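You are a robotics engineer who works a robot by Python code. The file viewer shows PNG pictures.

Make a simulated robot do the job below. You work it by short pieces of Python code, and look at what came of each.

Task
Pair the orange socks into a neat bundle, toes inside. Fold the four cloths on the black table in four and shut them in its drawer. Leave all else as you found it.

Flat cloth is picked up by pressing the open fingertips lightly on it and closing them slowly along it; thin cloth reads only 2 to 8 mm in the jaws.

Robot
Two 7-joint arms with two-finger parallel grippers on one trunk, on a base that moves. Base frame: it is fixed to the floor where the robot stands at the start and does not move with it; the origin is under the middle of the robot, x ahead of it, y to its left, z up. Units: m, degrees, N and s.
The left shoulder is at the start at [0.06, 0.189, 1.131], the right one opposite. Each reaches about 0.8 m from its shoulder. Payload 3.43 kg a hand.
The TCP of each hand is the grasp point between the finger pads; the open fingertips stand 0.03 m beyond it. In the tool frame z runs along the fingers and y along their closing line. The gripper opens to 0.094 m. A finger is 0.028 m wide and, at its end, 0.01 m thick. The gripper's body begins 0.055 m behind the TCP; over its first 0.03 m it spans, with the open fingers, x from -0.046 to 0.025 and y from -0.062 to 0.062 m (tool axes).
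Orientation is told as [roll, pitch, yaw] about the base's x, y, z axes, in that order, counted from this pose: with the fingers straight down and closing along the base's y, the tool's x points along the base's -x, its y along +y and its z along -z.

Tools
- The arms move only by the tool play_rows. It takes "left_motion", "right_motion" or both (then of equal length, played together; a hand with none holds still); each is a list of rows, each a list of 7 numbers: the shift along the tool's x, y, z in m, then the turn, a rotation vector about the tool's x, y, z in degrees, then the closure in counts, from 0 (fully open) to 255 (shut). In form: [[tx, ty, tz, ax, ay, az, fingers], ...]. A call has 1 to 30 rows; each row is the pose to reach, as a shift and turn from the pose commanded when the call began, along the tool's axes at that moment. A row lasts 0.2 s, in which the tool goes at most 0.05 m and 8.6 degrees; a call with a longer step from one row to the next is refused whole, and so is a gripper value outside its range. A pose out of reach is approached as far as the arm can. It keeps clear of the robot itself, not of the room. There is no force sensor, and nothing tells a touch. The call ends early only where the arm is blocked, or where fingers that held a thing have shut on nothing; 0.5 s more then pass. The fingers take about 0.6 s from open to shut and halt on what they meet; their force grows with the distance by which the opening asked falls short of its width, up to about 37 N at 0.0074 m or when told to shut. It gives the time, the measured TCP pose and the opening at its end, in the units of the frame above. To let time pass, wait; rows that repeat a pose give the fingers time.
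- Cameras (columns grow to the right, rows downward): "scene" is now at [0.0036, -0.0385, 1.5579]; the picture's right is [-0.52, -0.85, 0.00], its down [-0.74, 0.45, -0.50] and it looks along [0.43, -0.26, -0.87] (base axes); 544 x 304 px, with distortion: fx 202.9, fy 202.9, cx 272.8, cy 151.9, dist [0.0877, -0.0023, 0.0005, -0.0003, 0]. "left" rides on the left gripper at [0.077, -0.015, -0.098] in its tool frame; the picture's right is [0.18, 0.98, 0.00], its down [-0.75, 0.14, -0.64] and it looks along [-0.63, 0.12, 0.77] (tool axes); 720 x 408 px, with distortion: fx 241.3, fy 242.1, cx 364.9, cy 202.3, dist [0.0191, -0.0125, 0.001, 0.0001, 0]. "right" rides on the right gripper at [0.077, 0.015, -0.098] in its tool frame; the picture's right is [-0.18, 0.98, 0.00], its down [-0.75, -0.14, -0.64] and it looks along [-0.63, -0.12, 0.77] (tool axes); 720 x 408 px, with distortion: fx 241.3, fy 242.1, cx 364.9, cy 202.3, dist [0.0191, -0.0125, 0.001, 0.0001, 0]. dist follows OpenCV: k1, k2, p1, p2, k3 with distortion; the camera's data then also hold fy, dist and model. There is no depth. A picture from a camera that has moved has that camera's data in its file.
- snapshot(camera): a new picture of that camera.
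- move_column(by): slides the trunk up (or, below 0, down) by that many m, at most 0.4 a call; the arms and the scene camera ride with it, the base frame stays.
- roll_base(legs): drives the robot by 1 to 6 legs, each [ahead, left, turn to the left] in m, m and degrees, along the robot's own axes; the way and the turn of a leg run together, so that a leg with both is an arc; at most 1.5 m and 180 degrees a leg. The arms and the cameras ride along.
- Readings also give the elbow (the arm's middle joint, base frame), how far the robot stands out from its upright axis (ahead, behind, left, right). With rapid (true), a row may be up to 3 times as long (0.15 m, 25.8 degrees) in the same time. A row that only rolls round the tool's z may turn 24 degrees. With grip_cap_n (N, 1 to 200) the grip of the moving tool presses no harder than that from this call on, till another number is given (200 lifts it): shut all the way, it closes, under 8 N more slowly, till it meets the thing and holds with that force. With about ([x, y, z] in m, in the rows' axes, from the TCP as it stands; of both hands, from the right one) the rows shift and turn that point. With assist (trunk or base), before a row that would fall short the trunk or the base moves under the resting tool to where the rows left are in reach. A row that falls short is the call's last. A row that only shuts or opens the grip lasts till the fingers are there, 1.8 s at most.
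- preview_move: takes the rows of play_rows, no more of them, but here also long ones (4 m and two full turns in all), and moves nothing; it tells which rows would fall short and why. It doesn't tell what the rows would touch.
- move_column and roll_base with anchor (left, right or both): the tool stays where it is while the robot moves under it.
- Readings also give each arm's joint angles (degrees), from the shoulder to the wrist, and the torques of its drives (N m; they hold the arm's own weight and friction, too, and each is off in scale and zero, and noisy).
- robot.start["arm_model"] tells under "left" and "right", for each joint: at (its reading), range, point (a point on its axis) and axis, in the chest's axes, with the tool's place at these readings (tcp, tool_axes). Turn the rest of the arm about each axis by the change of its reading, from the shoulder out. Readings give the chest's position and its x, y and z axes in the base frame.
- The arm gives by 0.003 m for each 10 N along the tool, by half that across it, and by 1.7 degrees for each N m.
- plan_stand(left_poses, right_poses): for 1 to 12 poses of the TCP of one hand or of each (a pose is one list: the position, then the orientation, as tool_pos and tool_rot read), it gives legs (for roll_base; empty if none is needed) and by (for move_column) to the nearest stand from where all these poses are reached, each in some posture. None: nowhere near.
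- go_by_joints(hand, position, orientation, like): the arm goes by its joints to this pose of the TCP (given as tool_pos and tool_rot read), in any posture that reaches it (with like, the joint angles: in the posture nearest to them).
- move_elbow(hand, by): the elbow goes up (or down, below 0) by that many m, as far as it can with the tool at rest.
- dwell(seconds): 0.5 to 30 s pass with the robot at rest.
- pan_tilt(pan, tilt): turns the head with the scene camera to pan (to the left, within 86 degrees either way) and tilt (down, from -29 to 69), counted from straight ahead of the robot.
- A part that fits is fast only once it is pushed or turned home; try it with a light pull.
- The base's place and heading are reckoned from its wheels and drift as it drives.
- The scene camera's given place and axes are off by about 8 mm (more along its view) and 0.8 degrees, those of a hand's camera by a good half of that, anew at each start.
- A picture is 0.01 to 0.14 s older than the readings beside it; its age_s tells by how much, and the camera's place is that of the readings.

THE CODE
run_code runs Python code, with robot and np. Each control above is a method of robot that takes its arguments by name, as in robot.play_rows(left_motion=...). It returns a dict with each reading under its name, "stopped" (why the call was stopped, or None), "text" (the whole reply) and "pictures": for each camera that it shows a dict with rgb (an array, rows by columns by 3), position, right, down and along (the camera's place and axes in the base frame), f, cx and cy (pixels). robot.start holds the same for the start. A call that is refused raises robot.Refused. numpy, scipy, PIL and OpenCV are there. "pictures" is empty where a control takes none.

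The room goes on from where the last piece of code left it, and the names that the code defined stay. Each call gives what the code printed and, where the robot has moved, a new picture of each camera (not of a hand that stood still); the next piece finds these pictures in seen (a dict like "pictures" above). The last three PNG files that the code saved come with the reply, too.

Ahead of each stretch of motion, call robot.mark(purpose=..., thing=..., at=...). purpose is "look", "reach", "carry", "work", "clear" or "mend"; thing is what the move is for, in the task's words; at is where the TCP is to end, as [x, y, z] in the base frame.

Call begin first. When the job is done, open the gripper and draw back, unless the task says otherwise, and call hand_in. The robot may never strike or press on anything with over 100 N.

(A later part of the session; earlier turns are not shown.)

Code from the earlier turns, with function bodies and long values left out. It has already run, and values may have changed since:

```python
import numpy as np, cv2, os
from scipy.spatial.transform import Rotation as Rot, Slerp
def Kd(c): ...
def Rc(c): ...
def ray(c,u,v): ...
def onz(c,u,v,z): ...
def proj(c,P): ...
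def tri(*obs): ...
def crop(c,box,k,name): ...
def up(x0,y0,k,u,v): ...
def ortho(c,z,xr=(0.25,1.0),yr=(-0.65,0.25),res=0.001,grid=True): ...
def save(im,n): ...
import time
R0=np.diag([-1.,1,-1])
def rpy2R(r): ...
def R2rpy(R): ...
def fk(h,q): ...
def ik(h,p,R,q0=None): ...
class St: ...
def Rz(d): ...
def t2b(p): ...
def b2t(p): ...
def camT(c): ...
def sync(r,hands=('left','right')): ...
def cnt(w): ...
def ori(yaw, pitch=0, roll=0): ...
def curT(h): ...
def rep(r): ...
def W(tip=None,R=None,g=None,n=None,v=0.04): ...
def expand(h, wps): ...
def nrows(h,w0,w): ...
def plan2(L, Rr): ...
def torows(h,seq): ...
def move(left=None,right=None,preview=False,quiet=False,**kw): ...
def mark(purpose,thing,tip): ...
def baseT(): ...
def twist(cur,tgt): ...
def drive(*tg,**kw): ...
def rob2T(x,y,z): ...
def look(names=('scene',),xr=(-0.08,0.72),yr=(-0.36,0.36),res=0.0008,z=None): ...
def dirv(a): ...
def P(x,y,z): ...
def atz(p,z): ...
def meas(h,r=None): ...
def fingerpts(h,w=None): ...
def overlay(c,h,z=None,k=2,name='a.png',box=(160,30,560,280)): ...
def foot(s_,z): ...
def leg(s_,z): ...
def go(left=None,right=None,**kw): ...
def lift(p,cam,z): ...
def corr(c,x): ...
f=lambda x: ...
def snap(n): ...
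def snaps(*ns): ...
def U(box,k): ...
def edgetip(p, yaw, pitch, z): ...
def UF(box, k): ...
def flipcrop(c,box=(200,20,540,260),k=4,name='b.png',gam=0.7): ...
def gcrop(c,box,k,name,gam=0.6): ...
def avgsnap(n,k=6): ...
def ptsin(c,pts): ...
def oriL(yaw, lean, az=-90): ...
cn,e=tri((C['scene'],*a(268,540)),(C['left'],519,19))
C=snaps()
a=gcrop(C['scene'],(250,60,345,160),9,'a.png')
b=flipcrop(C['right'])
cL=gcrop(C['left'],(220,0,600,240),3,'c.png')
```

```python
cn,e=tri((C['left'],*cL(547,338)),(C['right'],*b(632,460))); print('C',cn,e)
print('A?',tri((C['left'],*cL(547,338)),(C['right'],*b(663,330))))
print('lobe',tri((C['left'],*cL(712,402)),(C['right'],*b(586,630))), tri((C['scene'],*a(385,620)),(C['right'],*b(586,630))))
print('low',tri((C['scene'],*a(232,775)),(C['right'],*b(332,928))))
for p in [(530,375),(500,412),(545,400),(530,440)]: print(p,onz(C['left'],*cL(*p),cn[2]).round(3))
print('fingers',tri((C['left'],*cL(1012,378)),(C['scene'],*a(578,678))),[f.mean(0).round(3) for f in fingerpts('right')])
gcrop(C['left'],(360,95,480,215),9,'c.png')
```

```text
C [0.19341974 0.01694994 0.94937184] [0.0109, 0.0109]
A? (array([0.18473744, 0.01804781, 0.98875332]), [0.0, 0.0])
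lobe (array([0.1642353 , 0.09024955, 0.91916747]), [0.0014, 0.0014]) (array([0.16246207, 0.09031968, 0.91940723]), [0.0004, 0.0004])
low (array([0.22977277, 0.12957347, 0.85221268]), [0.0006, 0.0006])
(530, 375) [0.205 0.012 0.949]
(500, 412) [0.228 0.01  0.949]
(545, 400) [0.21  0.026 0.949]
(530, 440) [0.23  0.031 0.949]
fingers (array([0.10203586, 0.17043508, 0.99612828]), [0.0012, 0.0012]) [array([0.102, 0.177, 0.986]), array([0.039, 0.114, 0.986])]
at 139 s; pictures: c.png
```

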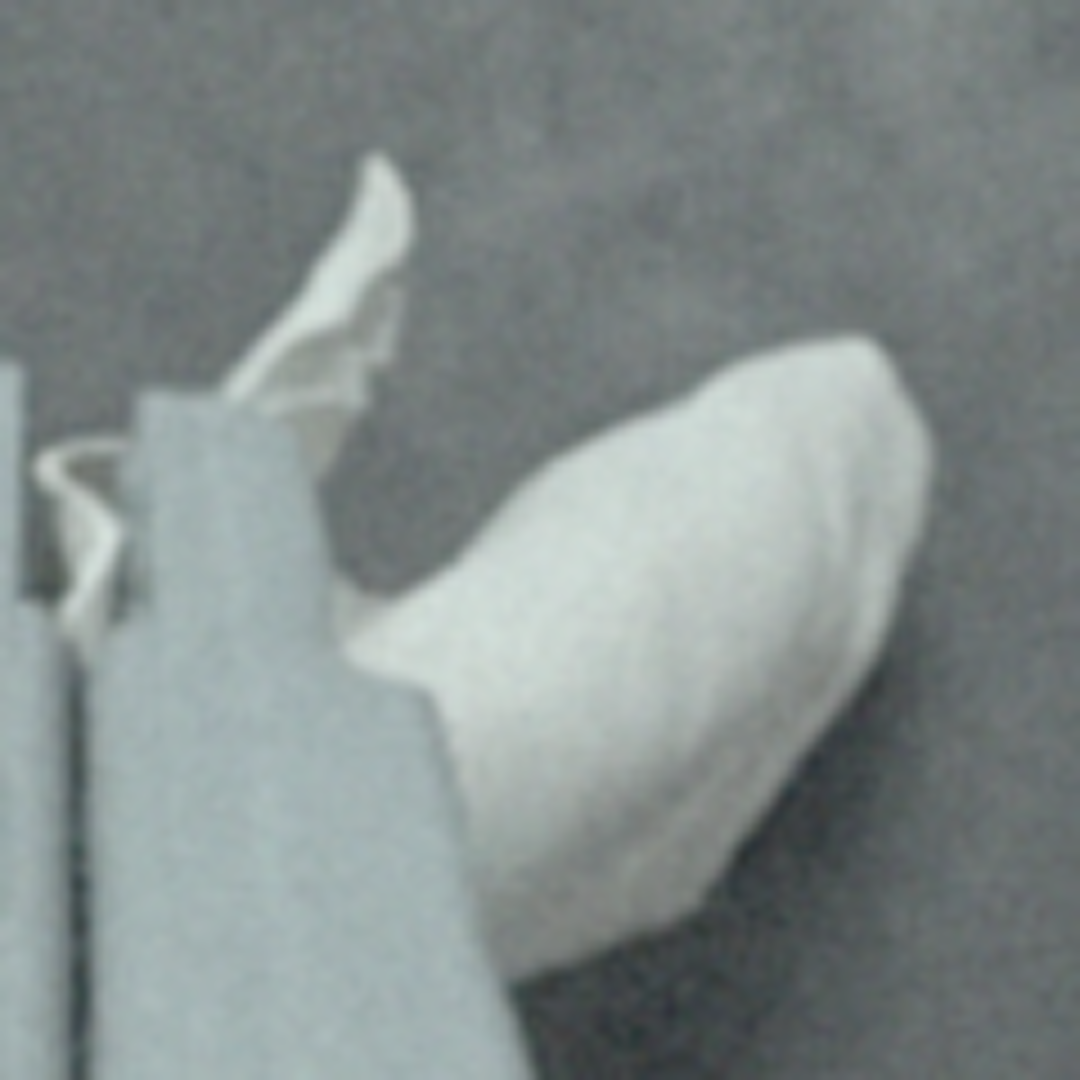

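```python
Cprev=C; bprev=b
cn=P(0.195,0.028,0.95); yw=-20
mark('mend','white cloth',cn)
r=go(right=[W(P(0.10,0.09,0.965),ori(-30,55),g=0.05,v=0.03),W(cn-dirv(yw)*0.04+P(0,0,0.0),ori(yw,55),g=0.036,v=0.02)])
time.sleep(1)
C=snaps(); a=gcrop(C['scene'],(250,60,345,160),9,'a.png'); b=flipcrop(C['right']); cL=gcrop(C['left'],(340,60,520,215),6,'c.png')
```

```text
left tip [0.2137 0.0605 1.1849] rpyT [-25.8  19.8  15.3] open 0.0056 err [-1.4  0.6 -0.1] 0.2 q [-31.1, -0.3, 21.9, 87.6, -10.1, 39.6, 147.7]
right tip [0.1577 0.0422 0.9502] rpyT [  0.4 -54.5 -20.3] open 0.0363 err [0.4 0.4 0.4] 0.6 q [12.5, 27.2, 42.7, 82.2, 76.9, 56.2, -145.9]
t 141.5 chest z 1.1476
at 143 s; pictures: scene, right, a.png, b.png, c.png
```

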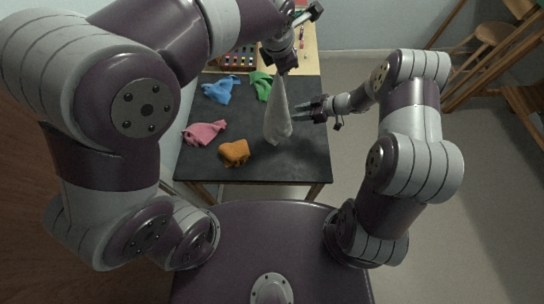

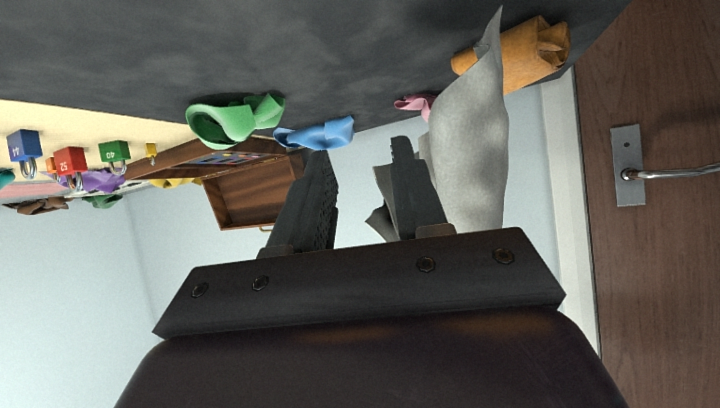

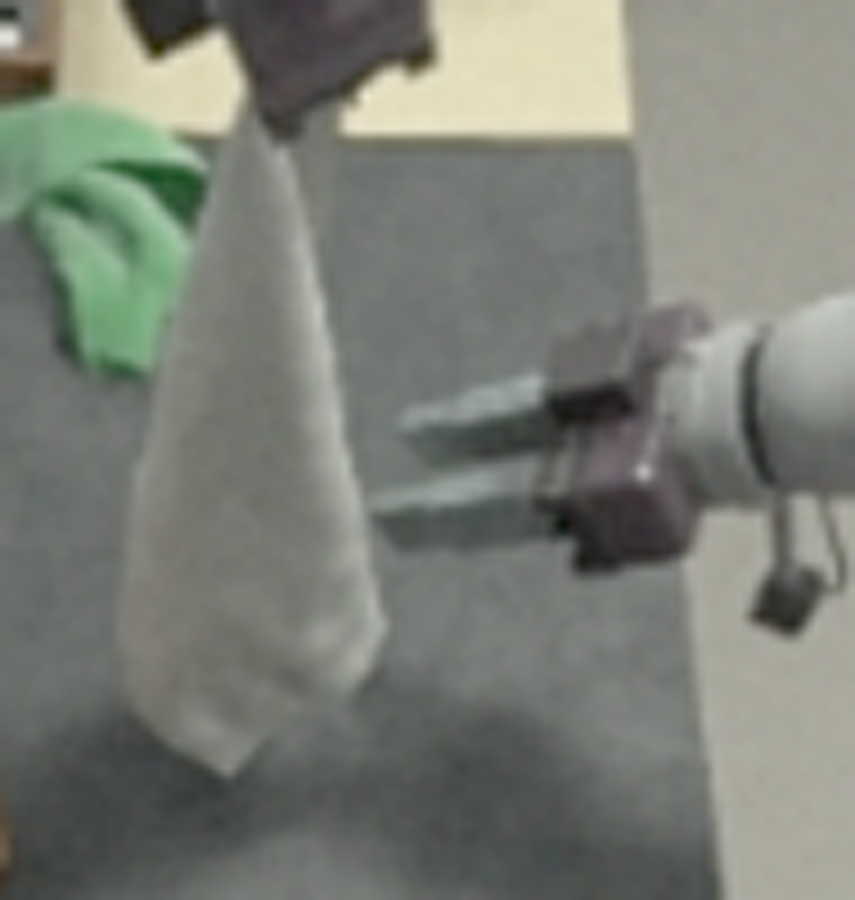

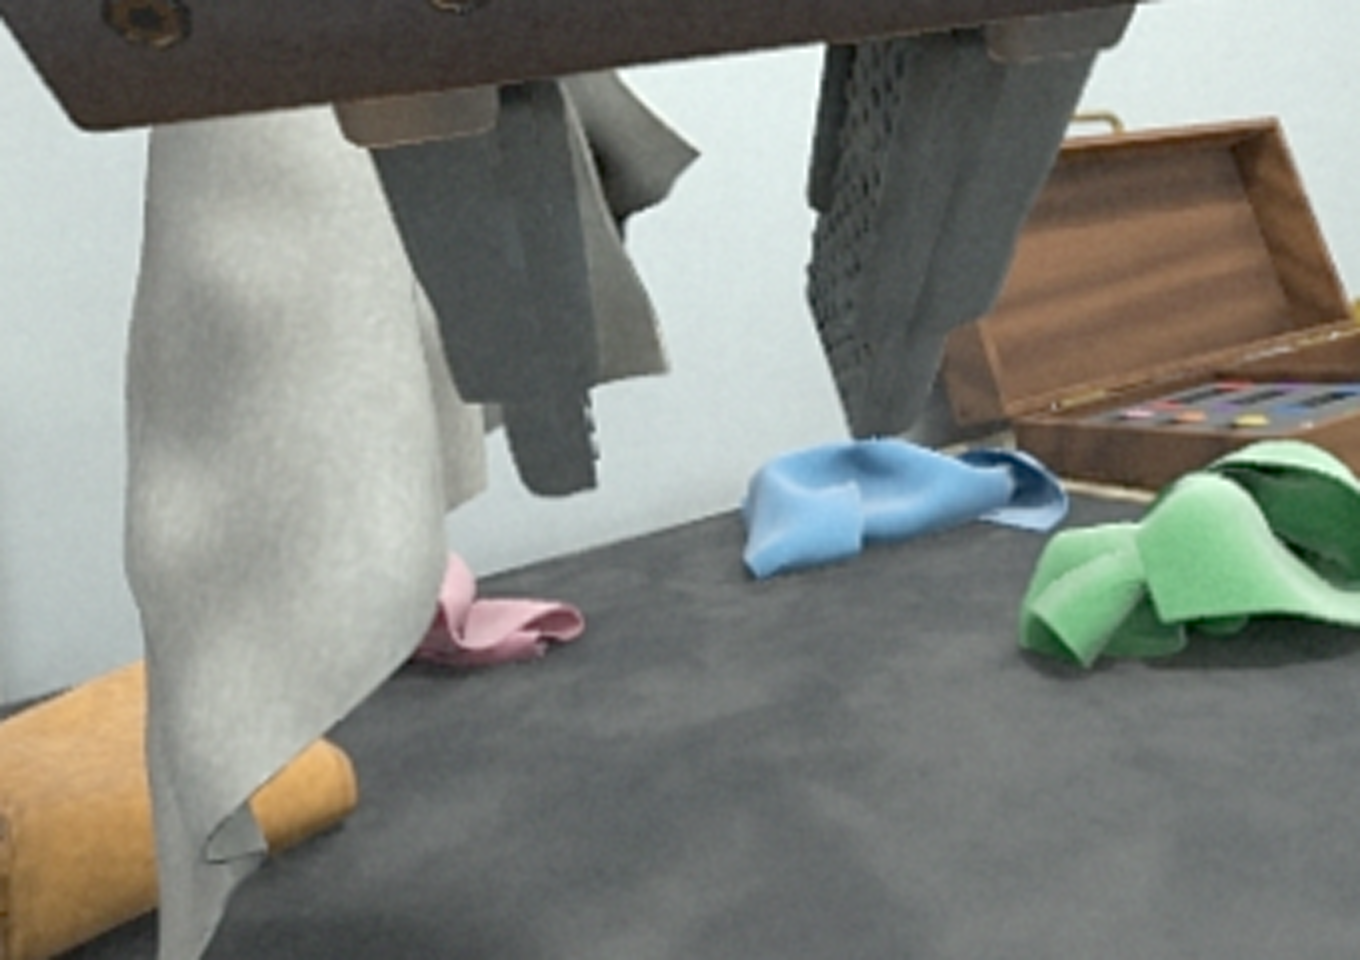

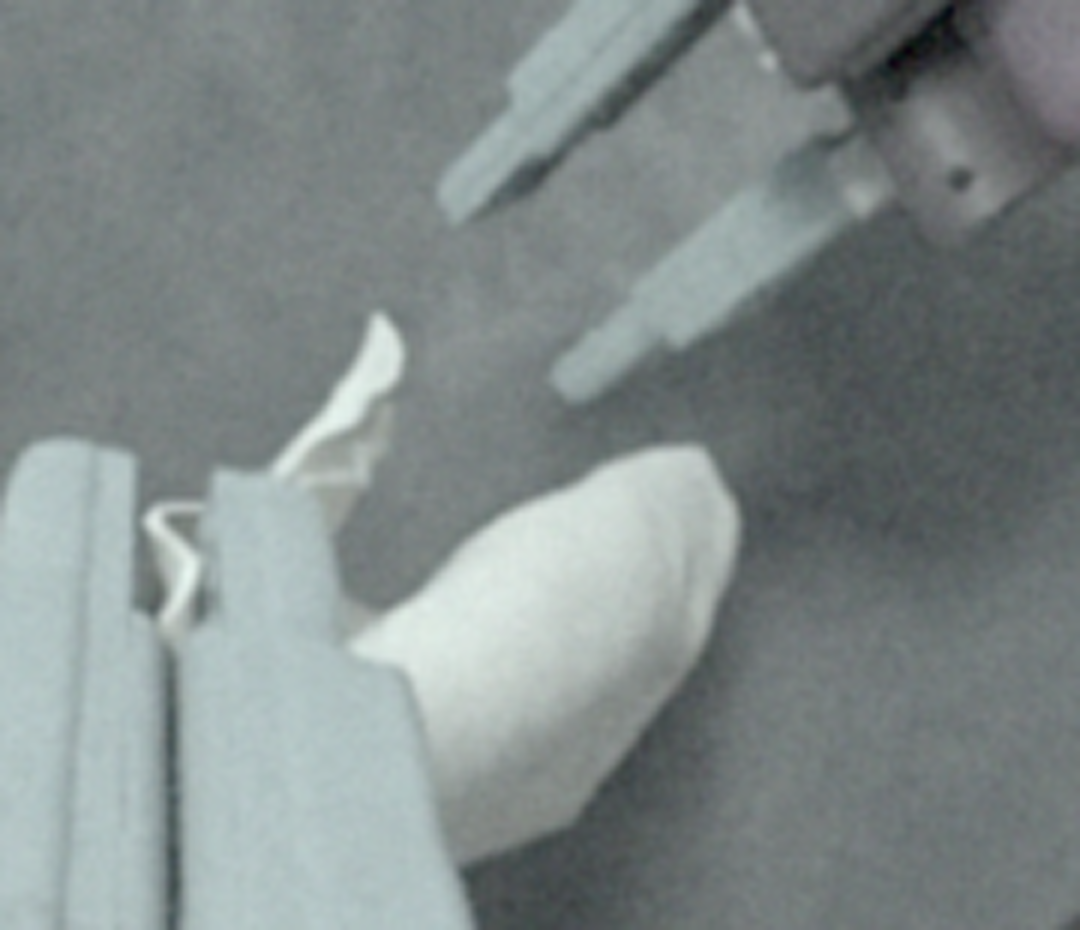

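```python
c1,e=tri((C['right'],*b(668,372)),(Cprev['right'],*bprev(632,460)),(C['left'],*cL(392,410))); print('inner',c1,e)
print(tri((C['right'],*b(668,372)),(C['left'],*cL(392,410))))
c2,e=tri((C['right'],*b(700,153)),(Cprev['right'],*bprev(663,330)),(C['left'],*cL(378,312))); print('outer',c2,e)
def intool(h,p):
    q,R=meas(h); return (R.T@(np.array(p)-q)).round(4)
print(intool('right',c1),intool('right',c2))
print('outer bottom',onz(C['left'],*cL(340,400),0.98), tri((C['right'],*b(622,222)),(Cprev['right'],*bprev(603,357))))
```

```text
inner [0.20075054 0.02578011 0.94801775] [0.0006, 0.0006, 0.0003]
(array([0.20109446, 0.02595597, 0.94802744]), [0.0003, 0.0003])
outer [0.18396161 0.01909756 0.98904676] [0.0012, 0.0003, 0.0011]
[-0.025  -0.0007  0.0687] [-0.0506 -0.0126  0.0339]
outer bottom [0.20378996 0.02015438 0.98      ] (array([0.20293407, 0.03001511, 0.98114067]), [0.0019, 0.0019])
at 143 s; pictures: none, as the robot has not moved
```

```python
yw=-20; tg=c1+dirv(yw)*0.019+dirv(yw+90)*0.003+P(0,0,-0.005)
mark('mend','white cloth',tg)
r=go(right=[W(tg-dirv(yw)*0.035+P(0,0,0.0),ori(yw,54),g=0.034,v=0.015),W(tg,v=0.012),W(g=0.0,n=1),W(n=2)])
C=snaps(); b=flipcrop(C['right']); cL=gcrop(C['left'],(340,60,520,215),6,'c.png')
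```

```text
left tip [0.2134 0.0597 1.1845] rpyT [-25.7  19.7  15.3] open 0.0056 err [-1.7 -0.3 -0.4] 0.3 q [-31.1, -0.1, 21.9, 87.4, -10.1, 39.7, 147.7]
right tip [0.2192 0.0219 0.9425] rpyT [  0.4 -53.3 -20.3] open 0.0062 err [-0.2 -0.3 -0.3] 0.7 q [2.8, 29.3, 42.6, 78.9, 82.9, 50.9, -142.6]
t 145.3 chest z 1.1476
at 146 s; pictures: scene, right, b.png, c.png
```

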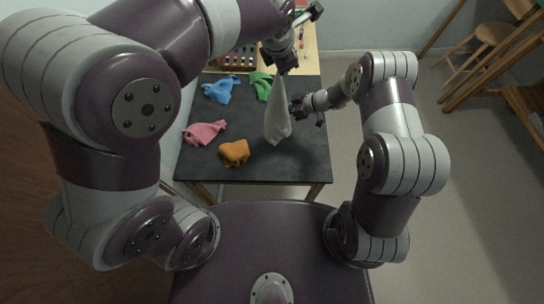

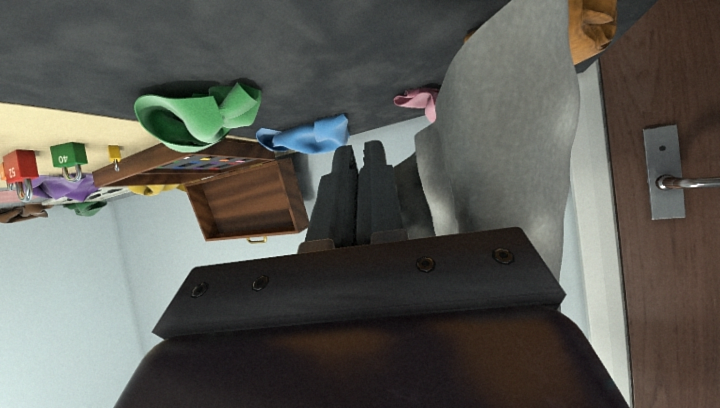

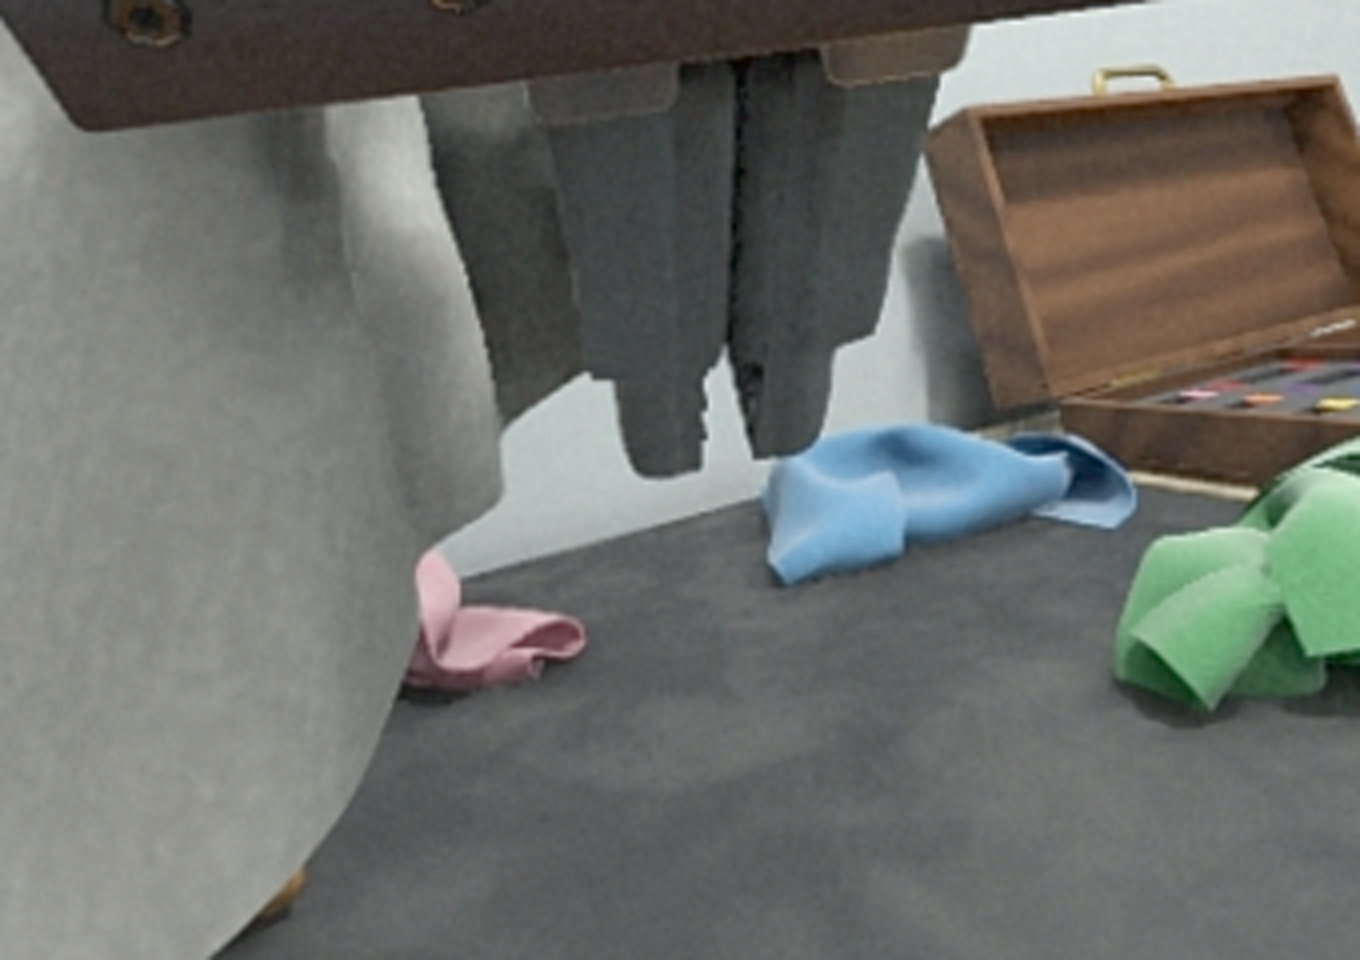

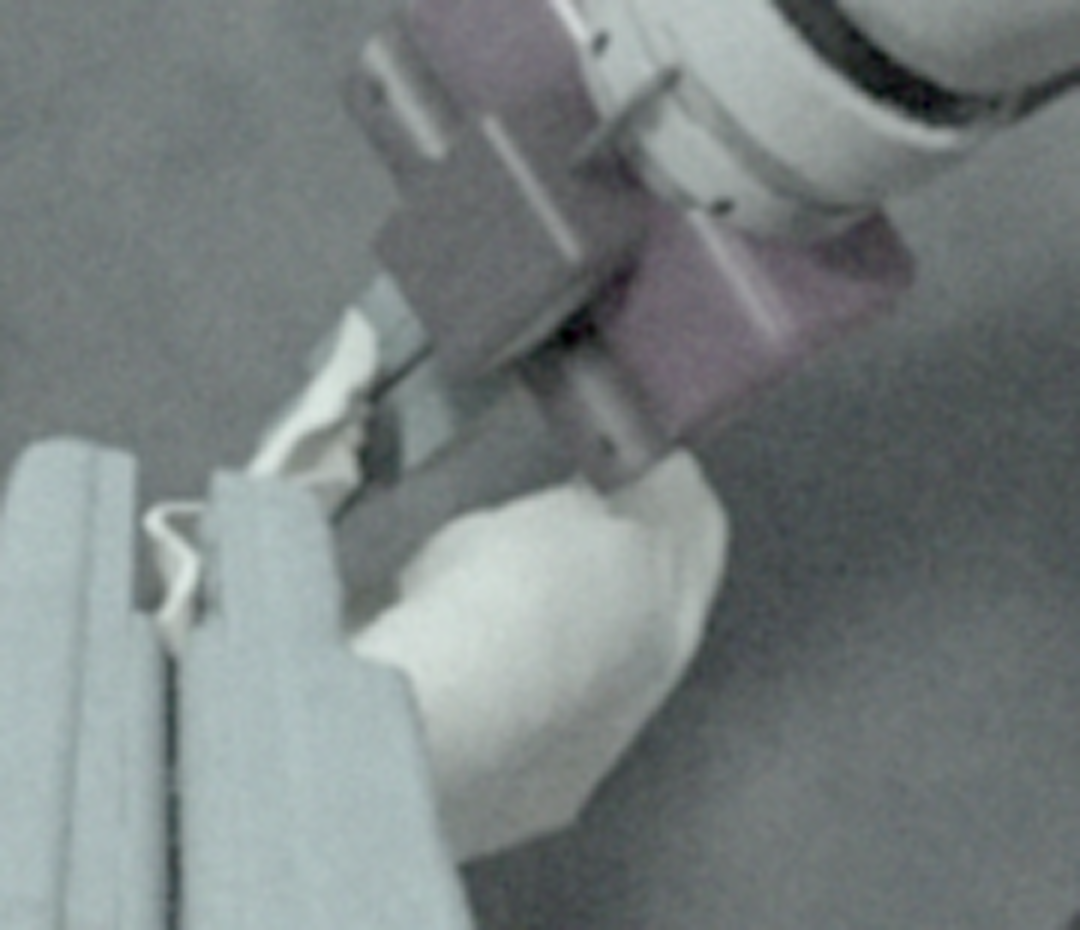

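```python
yw=-15; tg=c2+dirv(yw)*0.017+dirv(yw+90)*0.003+P(0,0,0.001)
mark('mend','white cloth',tg)
t_now=curT('right'); t_now=t_now[0]+0.03*t_now[1][:,2]
r=go(right=[W(g=0.03,n=1),W(t_now-dirv(-20)*0.04,v=0.02),W(tg-dirv(yw)*0.04,ori(yw,50),g=0.022,v=0.02)])
time.sleep(1.5)
Cprev=C; bprev=b
C=snaps(); b=flipcrop(C['right']); cL=gcrop(C['left'],(340,60,520,215),6,'c.png')
print(proj(C['right'],c2),proj(C['left'],c2))
```

```text
left tip [0.2131 0.0599 1.1846] rpyT [-25.7  19.7  15.3] open 0.0055 err [-2.  -0.1 -0.3] 0.3 q [-31.1, -2.9, 27.9, 83.8, -10.0, 40.1, 147.6]
right tip [0.1614 0.0271 0.9903] rpyT [  0.6 -49.4 -15.5] open 0.0221 err [-0.9 -1.   0.5] 0.7 q [9.9, 31.4, 25.8, 87.0, 66.1, 55.9, -134.9]
t 147.6 chest z 1.1511
[[366.90879466 169.041552  ]] [[403.03317904 112.68947558]]
at 149 s; pictures: scene, right, b.png, c.png
```

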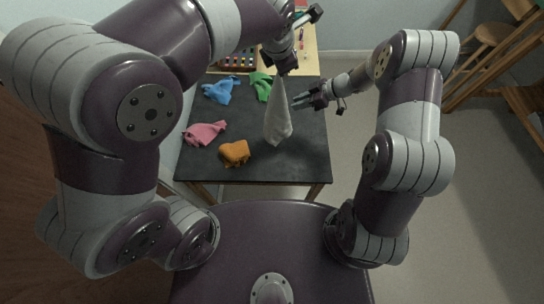

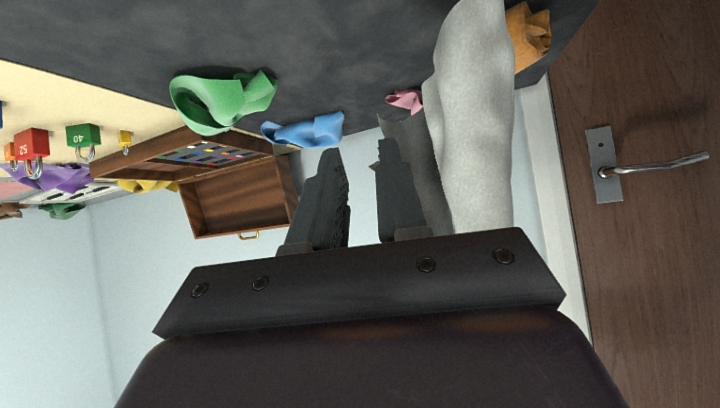

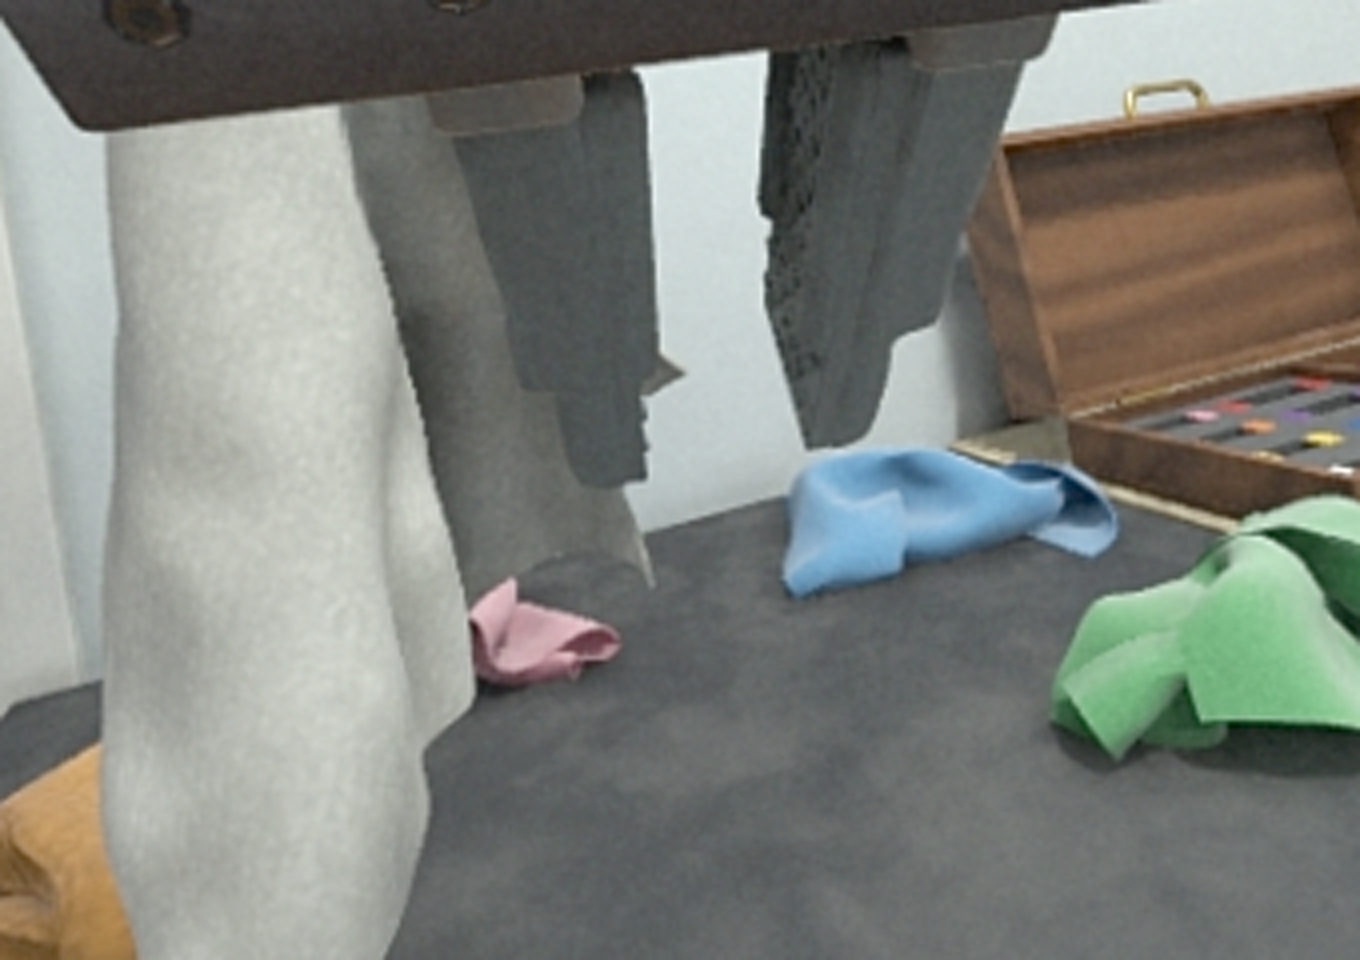

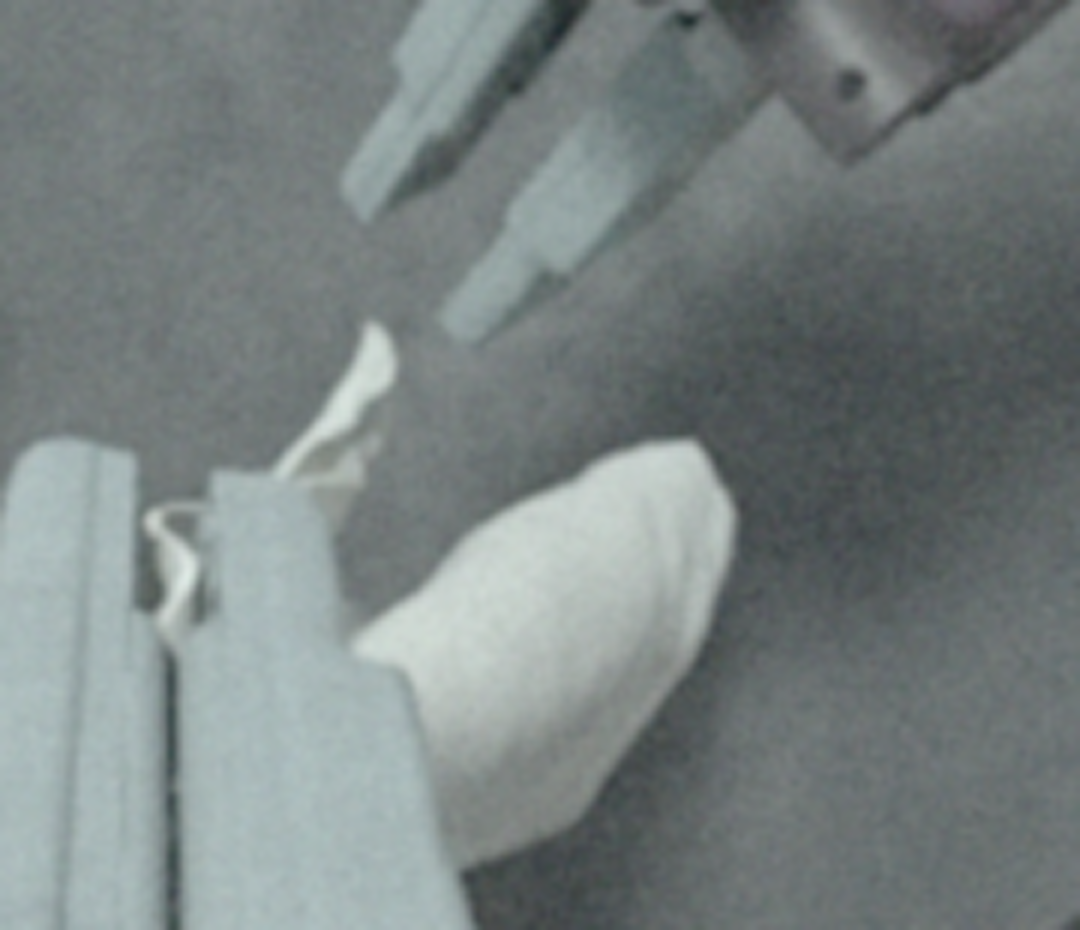

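```python
c2,e=tri((C['right'],*b(685,372)),(C['left'],*cL(372,322))); print(c2,e)
tg=c2+dirv(yw)*0.017+dirv(yw+90)*0.002+P(0,0,0.001)
mark('mend','white cloth',tg)
r=go(right=[W(tg,g=0.02,v=0.012),W(g=0.0,n=1),W(n=1)])
C=snaps(); b=flipcrop(C['right']); cL=gcrop(C['left'],(340,60,520,215),6,'c.png')
```

```text
[0.18594469 0.01849385 0.98717627] [0.0011, 0.0011]
left tip [0.2135 0.0598 1.1845] rpyT [-25.7  19.7  15.3] open 0.0056 err [-1.6 -0.2 -0.4] 0.3 q [-31.1, -2.9, 27.9, 83.8, -10.0, 40.1, 147.6]
right tip [0.2021 0.0149 0.9882] rpyT [  0.9 -49.4 -15.8] open 0.0015 err [-0.6 -1.3  0.2] 0.8 q [4.2, 32.7, 25.7, 85.0, 69.1, 53.3, -132.1]
t 151.3 chest z 1.1511
at 152 s; pictures: scene, right, b.png, c.png
```

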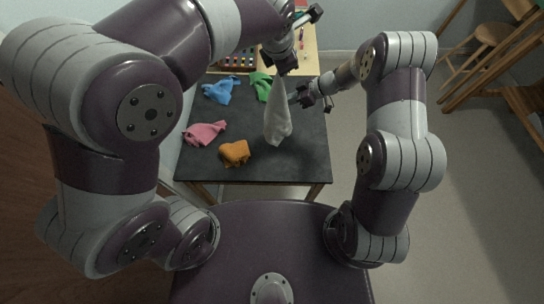

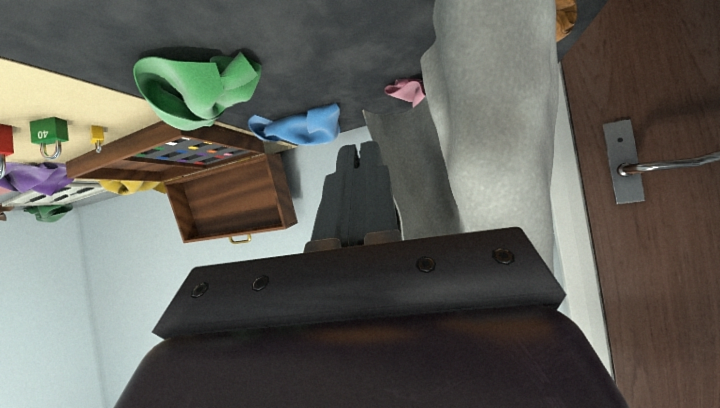

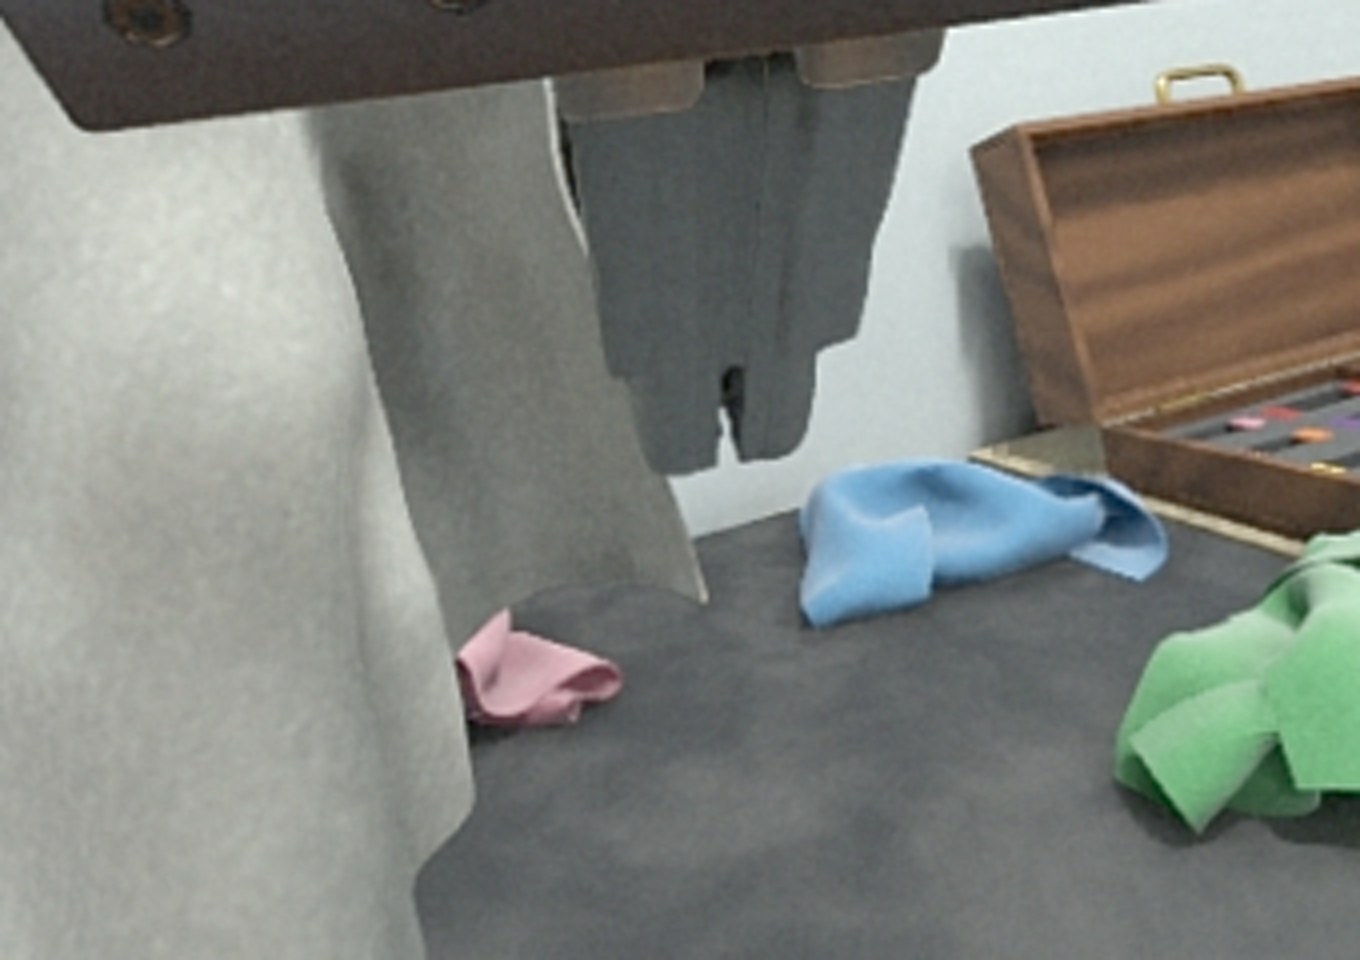

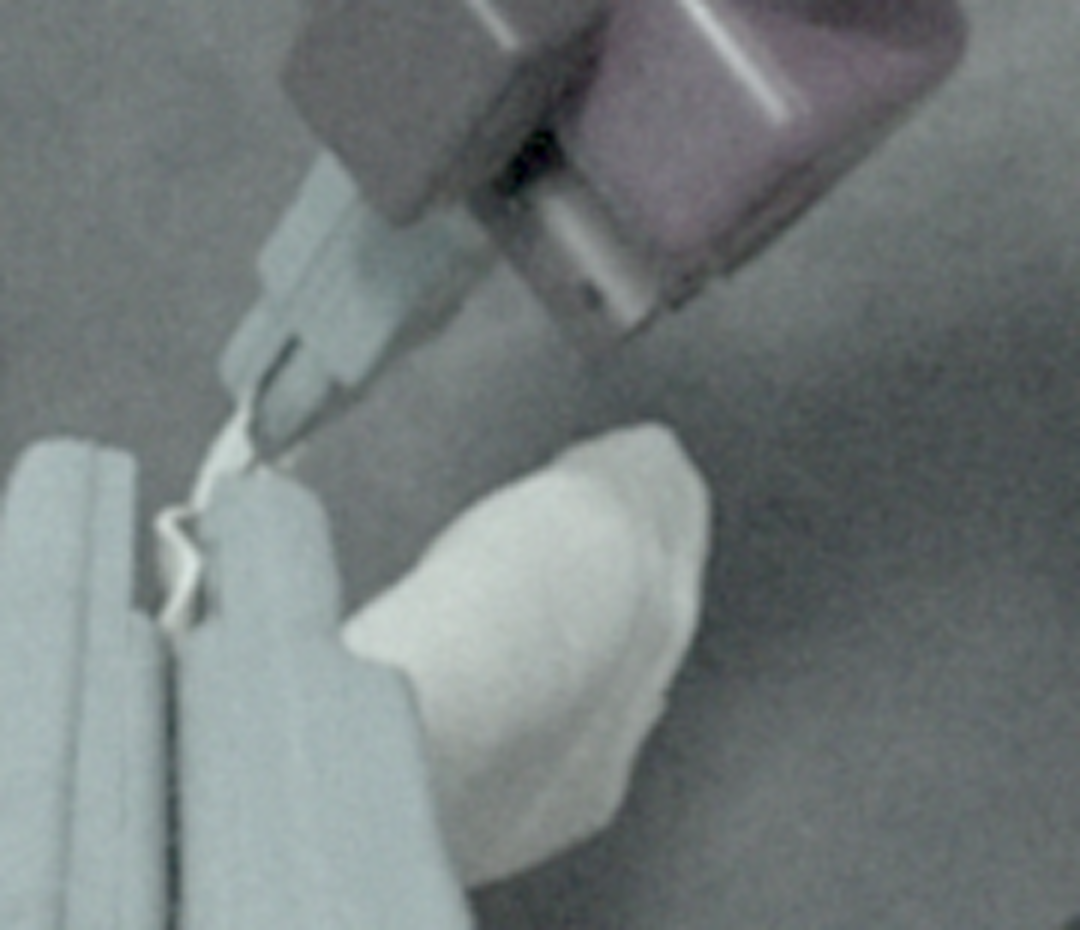

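```python
mark('work','white cloth',P(0.268,0.14,1.11))
r=go(left=[W(P(0.235,0.075,1.17),oriL(-50,30,-105)),W(P(0.255,0.11,1.135),oriL(-120,27,-100)),W(P(0.268,0.14,1.11),ori(-180,8,20))],
     right=[W(P(0.13,0.05,1.025),ori(-20,40)),W(P(0.08,0.10,1.075),ori(-8,20,-14)),W(P(0.068,0.14,1.11),ori(0,8,-22))])
time.sleep(1.5)
C=snaps(); a=gcrop(C['scene'],(240,70,350,170),9,'a.png')
```

```text
26 rows; left hand would fall short: row 24, 25, 26 (row 24: joint 2, 7 at its end (1 is at the shoulder); short by 0.003 m and 157.0 degrees; another posture of the arm reaches the last pose; with assist the robot looks for a place from which the rows are in reach)
Traceback (most recent call last):
  File "code59", line 3, in <module>
    r=go(left=[W(P(0.235,0.075,1.17),oriL(-50,30,-105)),W(P(0.255,0.11,1.135),oriL(-120,27,-100)),W(P(0.268,0.14,1.11),ori(-180,8,20))],
  File "code22", line 12, in go
    print(N,'rows;',pr['text'][:900]); raise RuntimeError('preview failed, nothing moved')
                                       ^^^^^^^^^^^^^^^^^^^^^^^^^^^^^^^^^^^^^^^^^^^^^^^^^^^
RuntimeError: preview failed, nothing moved
at 152 s; pictures: scene
```

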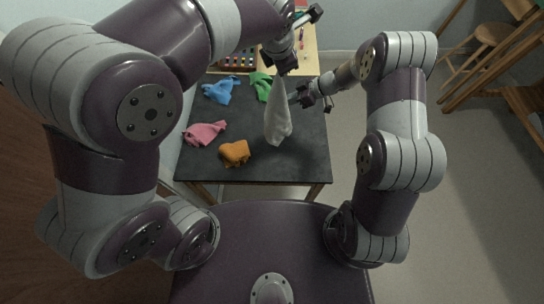

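```python
mark('work','white cloth',P(0.268,0.14,1.11))
r=go(left=[W(P(0.235,0.075,1.17),oriL(-50,30,-105)),W(P(0.255,0.11,1.135),oriL(-120,27,-100))],
     right=[W(P(0.13,0.05,1.025),ori(-20,40)),W(P(0.08,0.10,1.075),ori(-8,20,-14))],quiet=True)
r=go(left=[W(P(0.268,0.14,1.11),ori(-180,8,20))],right=[W(P(0.068,0.14,1.11),ori(0,8,-22))])
time.sleep(1.5)
C=snaps(); a=gcrop(C['scene'],(240,70,350,170),9,'a.png')
```

```text
left tip [0.2673 0.1404 1.11  ] rpyT [  19.9   -8.2 -179.8] open 0.0057 err [-0.6  0.4 -0. ] 0.3 q [-28.4, -9.0, 26.2, 106.3, -5.0, 35.3, -55.6]
right tip [0.0688 0.1378 1.112 ] rpyT [-21.3  -7.7  -0.3] open 0.0015 err [ 1.  -2.5  2.2] 0.8 q [5.1, -10.5, 18.0, 118.5, 16.4, 34.3, -106.1]
t 157.9 chest z 1.1513
at 160 s; pictures: scene, right, left, a.png
```

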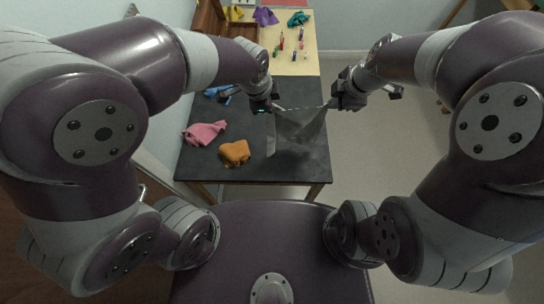

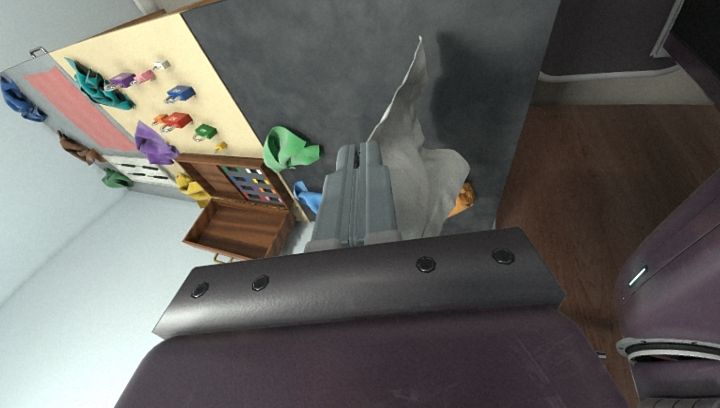

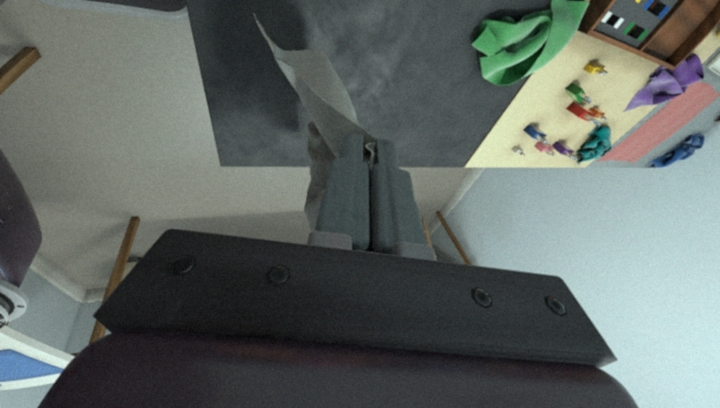

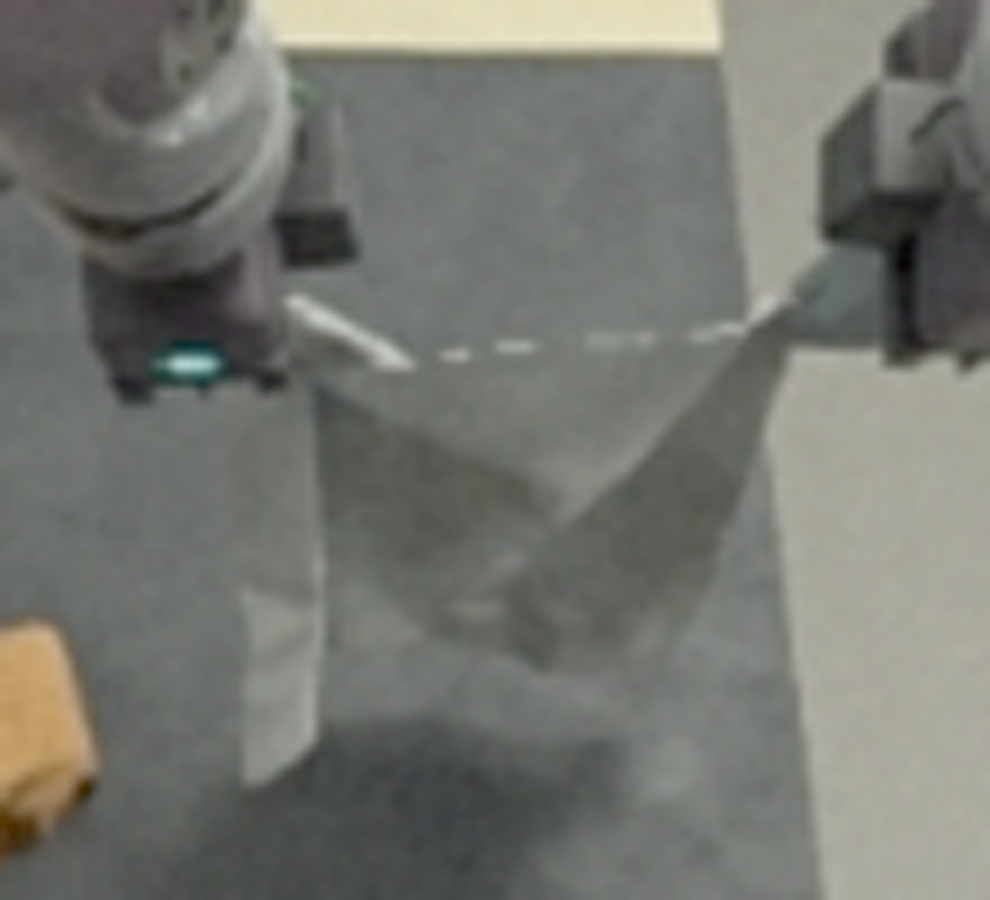

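```python
mark('work','white cloth',P(0.276,0.15,1.11))
r=go(left=[W(P(0.276,0.15,1.11),n=3)],right=[W(P(0.059,0.15,1.11),n=3)])
time.sleep(1.5)
C=snaps(); a=gcrop(C['scene'],(240,70,350,170),9,'a.png')
```

```text
left tip [0.2746 0.1494 1.1093] rpyT [  19.9   -8.2 -179.8] open 0.0057 err [-1.4 -0.7 -0.7] 0.3 q [-28.0, -11.2, 26.5, 108.6, -4.8, 34.8, -56.1]
right tip [0.0595 0.1477 1.1125] rpyT [-21.3  -7.7  -0.3] open 0.0015 err [ 0.6 -2.6  2.7] 0.8 q [7.4, -12.2, 18.2, 120.0, 17.6, 34.9, -109.1]
t 161.4 chest z 1.1513
at 163 s; pictures: scene, right, left, a.png
```

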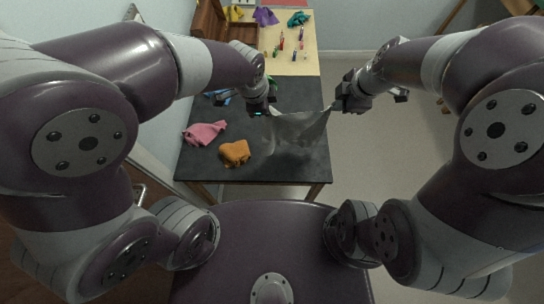

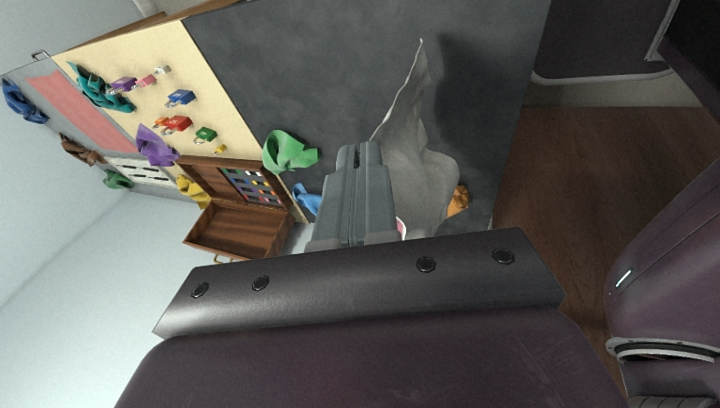

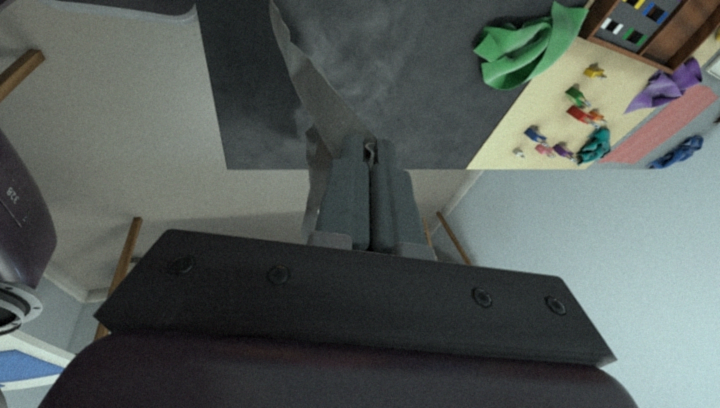

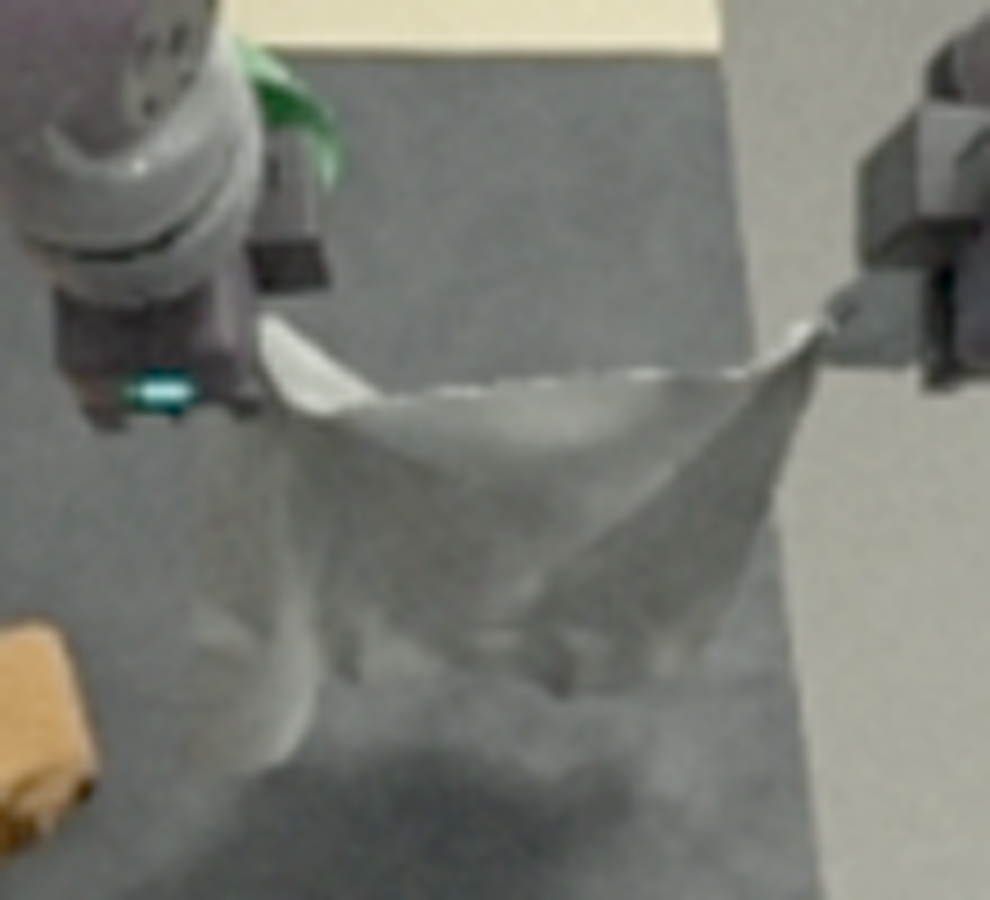

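```python
mark('work','white cloth',P(0.286,0.15,1.11))
r=go(left=[W(P(0.286,0.15,1.11),n=3)],right=[W(P(0.053,0.15,1.11),n=3)])
time.sleep(1.5)
C=snaps(); a=gcrop(C['scene'],(240,70,350,170),9,'a.png'); b=gcrop(C['right'],(320,0,520,240),4,'b.png')
```

```text
left tip [0.2847 0.1501 1.1096] rpyT [  19.9   -8.2 -179.8] open 0.0056 err [-1.2  0.1 -0.4] 0.3 q [-26.3, -12.1, 26.6, 109.7, -3.8, 34.5, -58.5]
right tip [0.0536 0.1468 1.113 ] rpyT [-21.3  -7.7  -0.3] open 0.0015 err [ 0.8 -3.5  3.2] 0.8 q [8.7, -12.0, 18.3, 119.5, 18.2, 35.4, -110.8]
t 164.2 chest z 1.1513
at 166 s; pictures: scene, right, left, a.png, b.png
```

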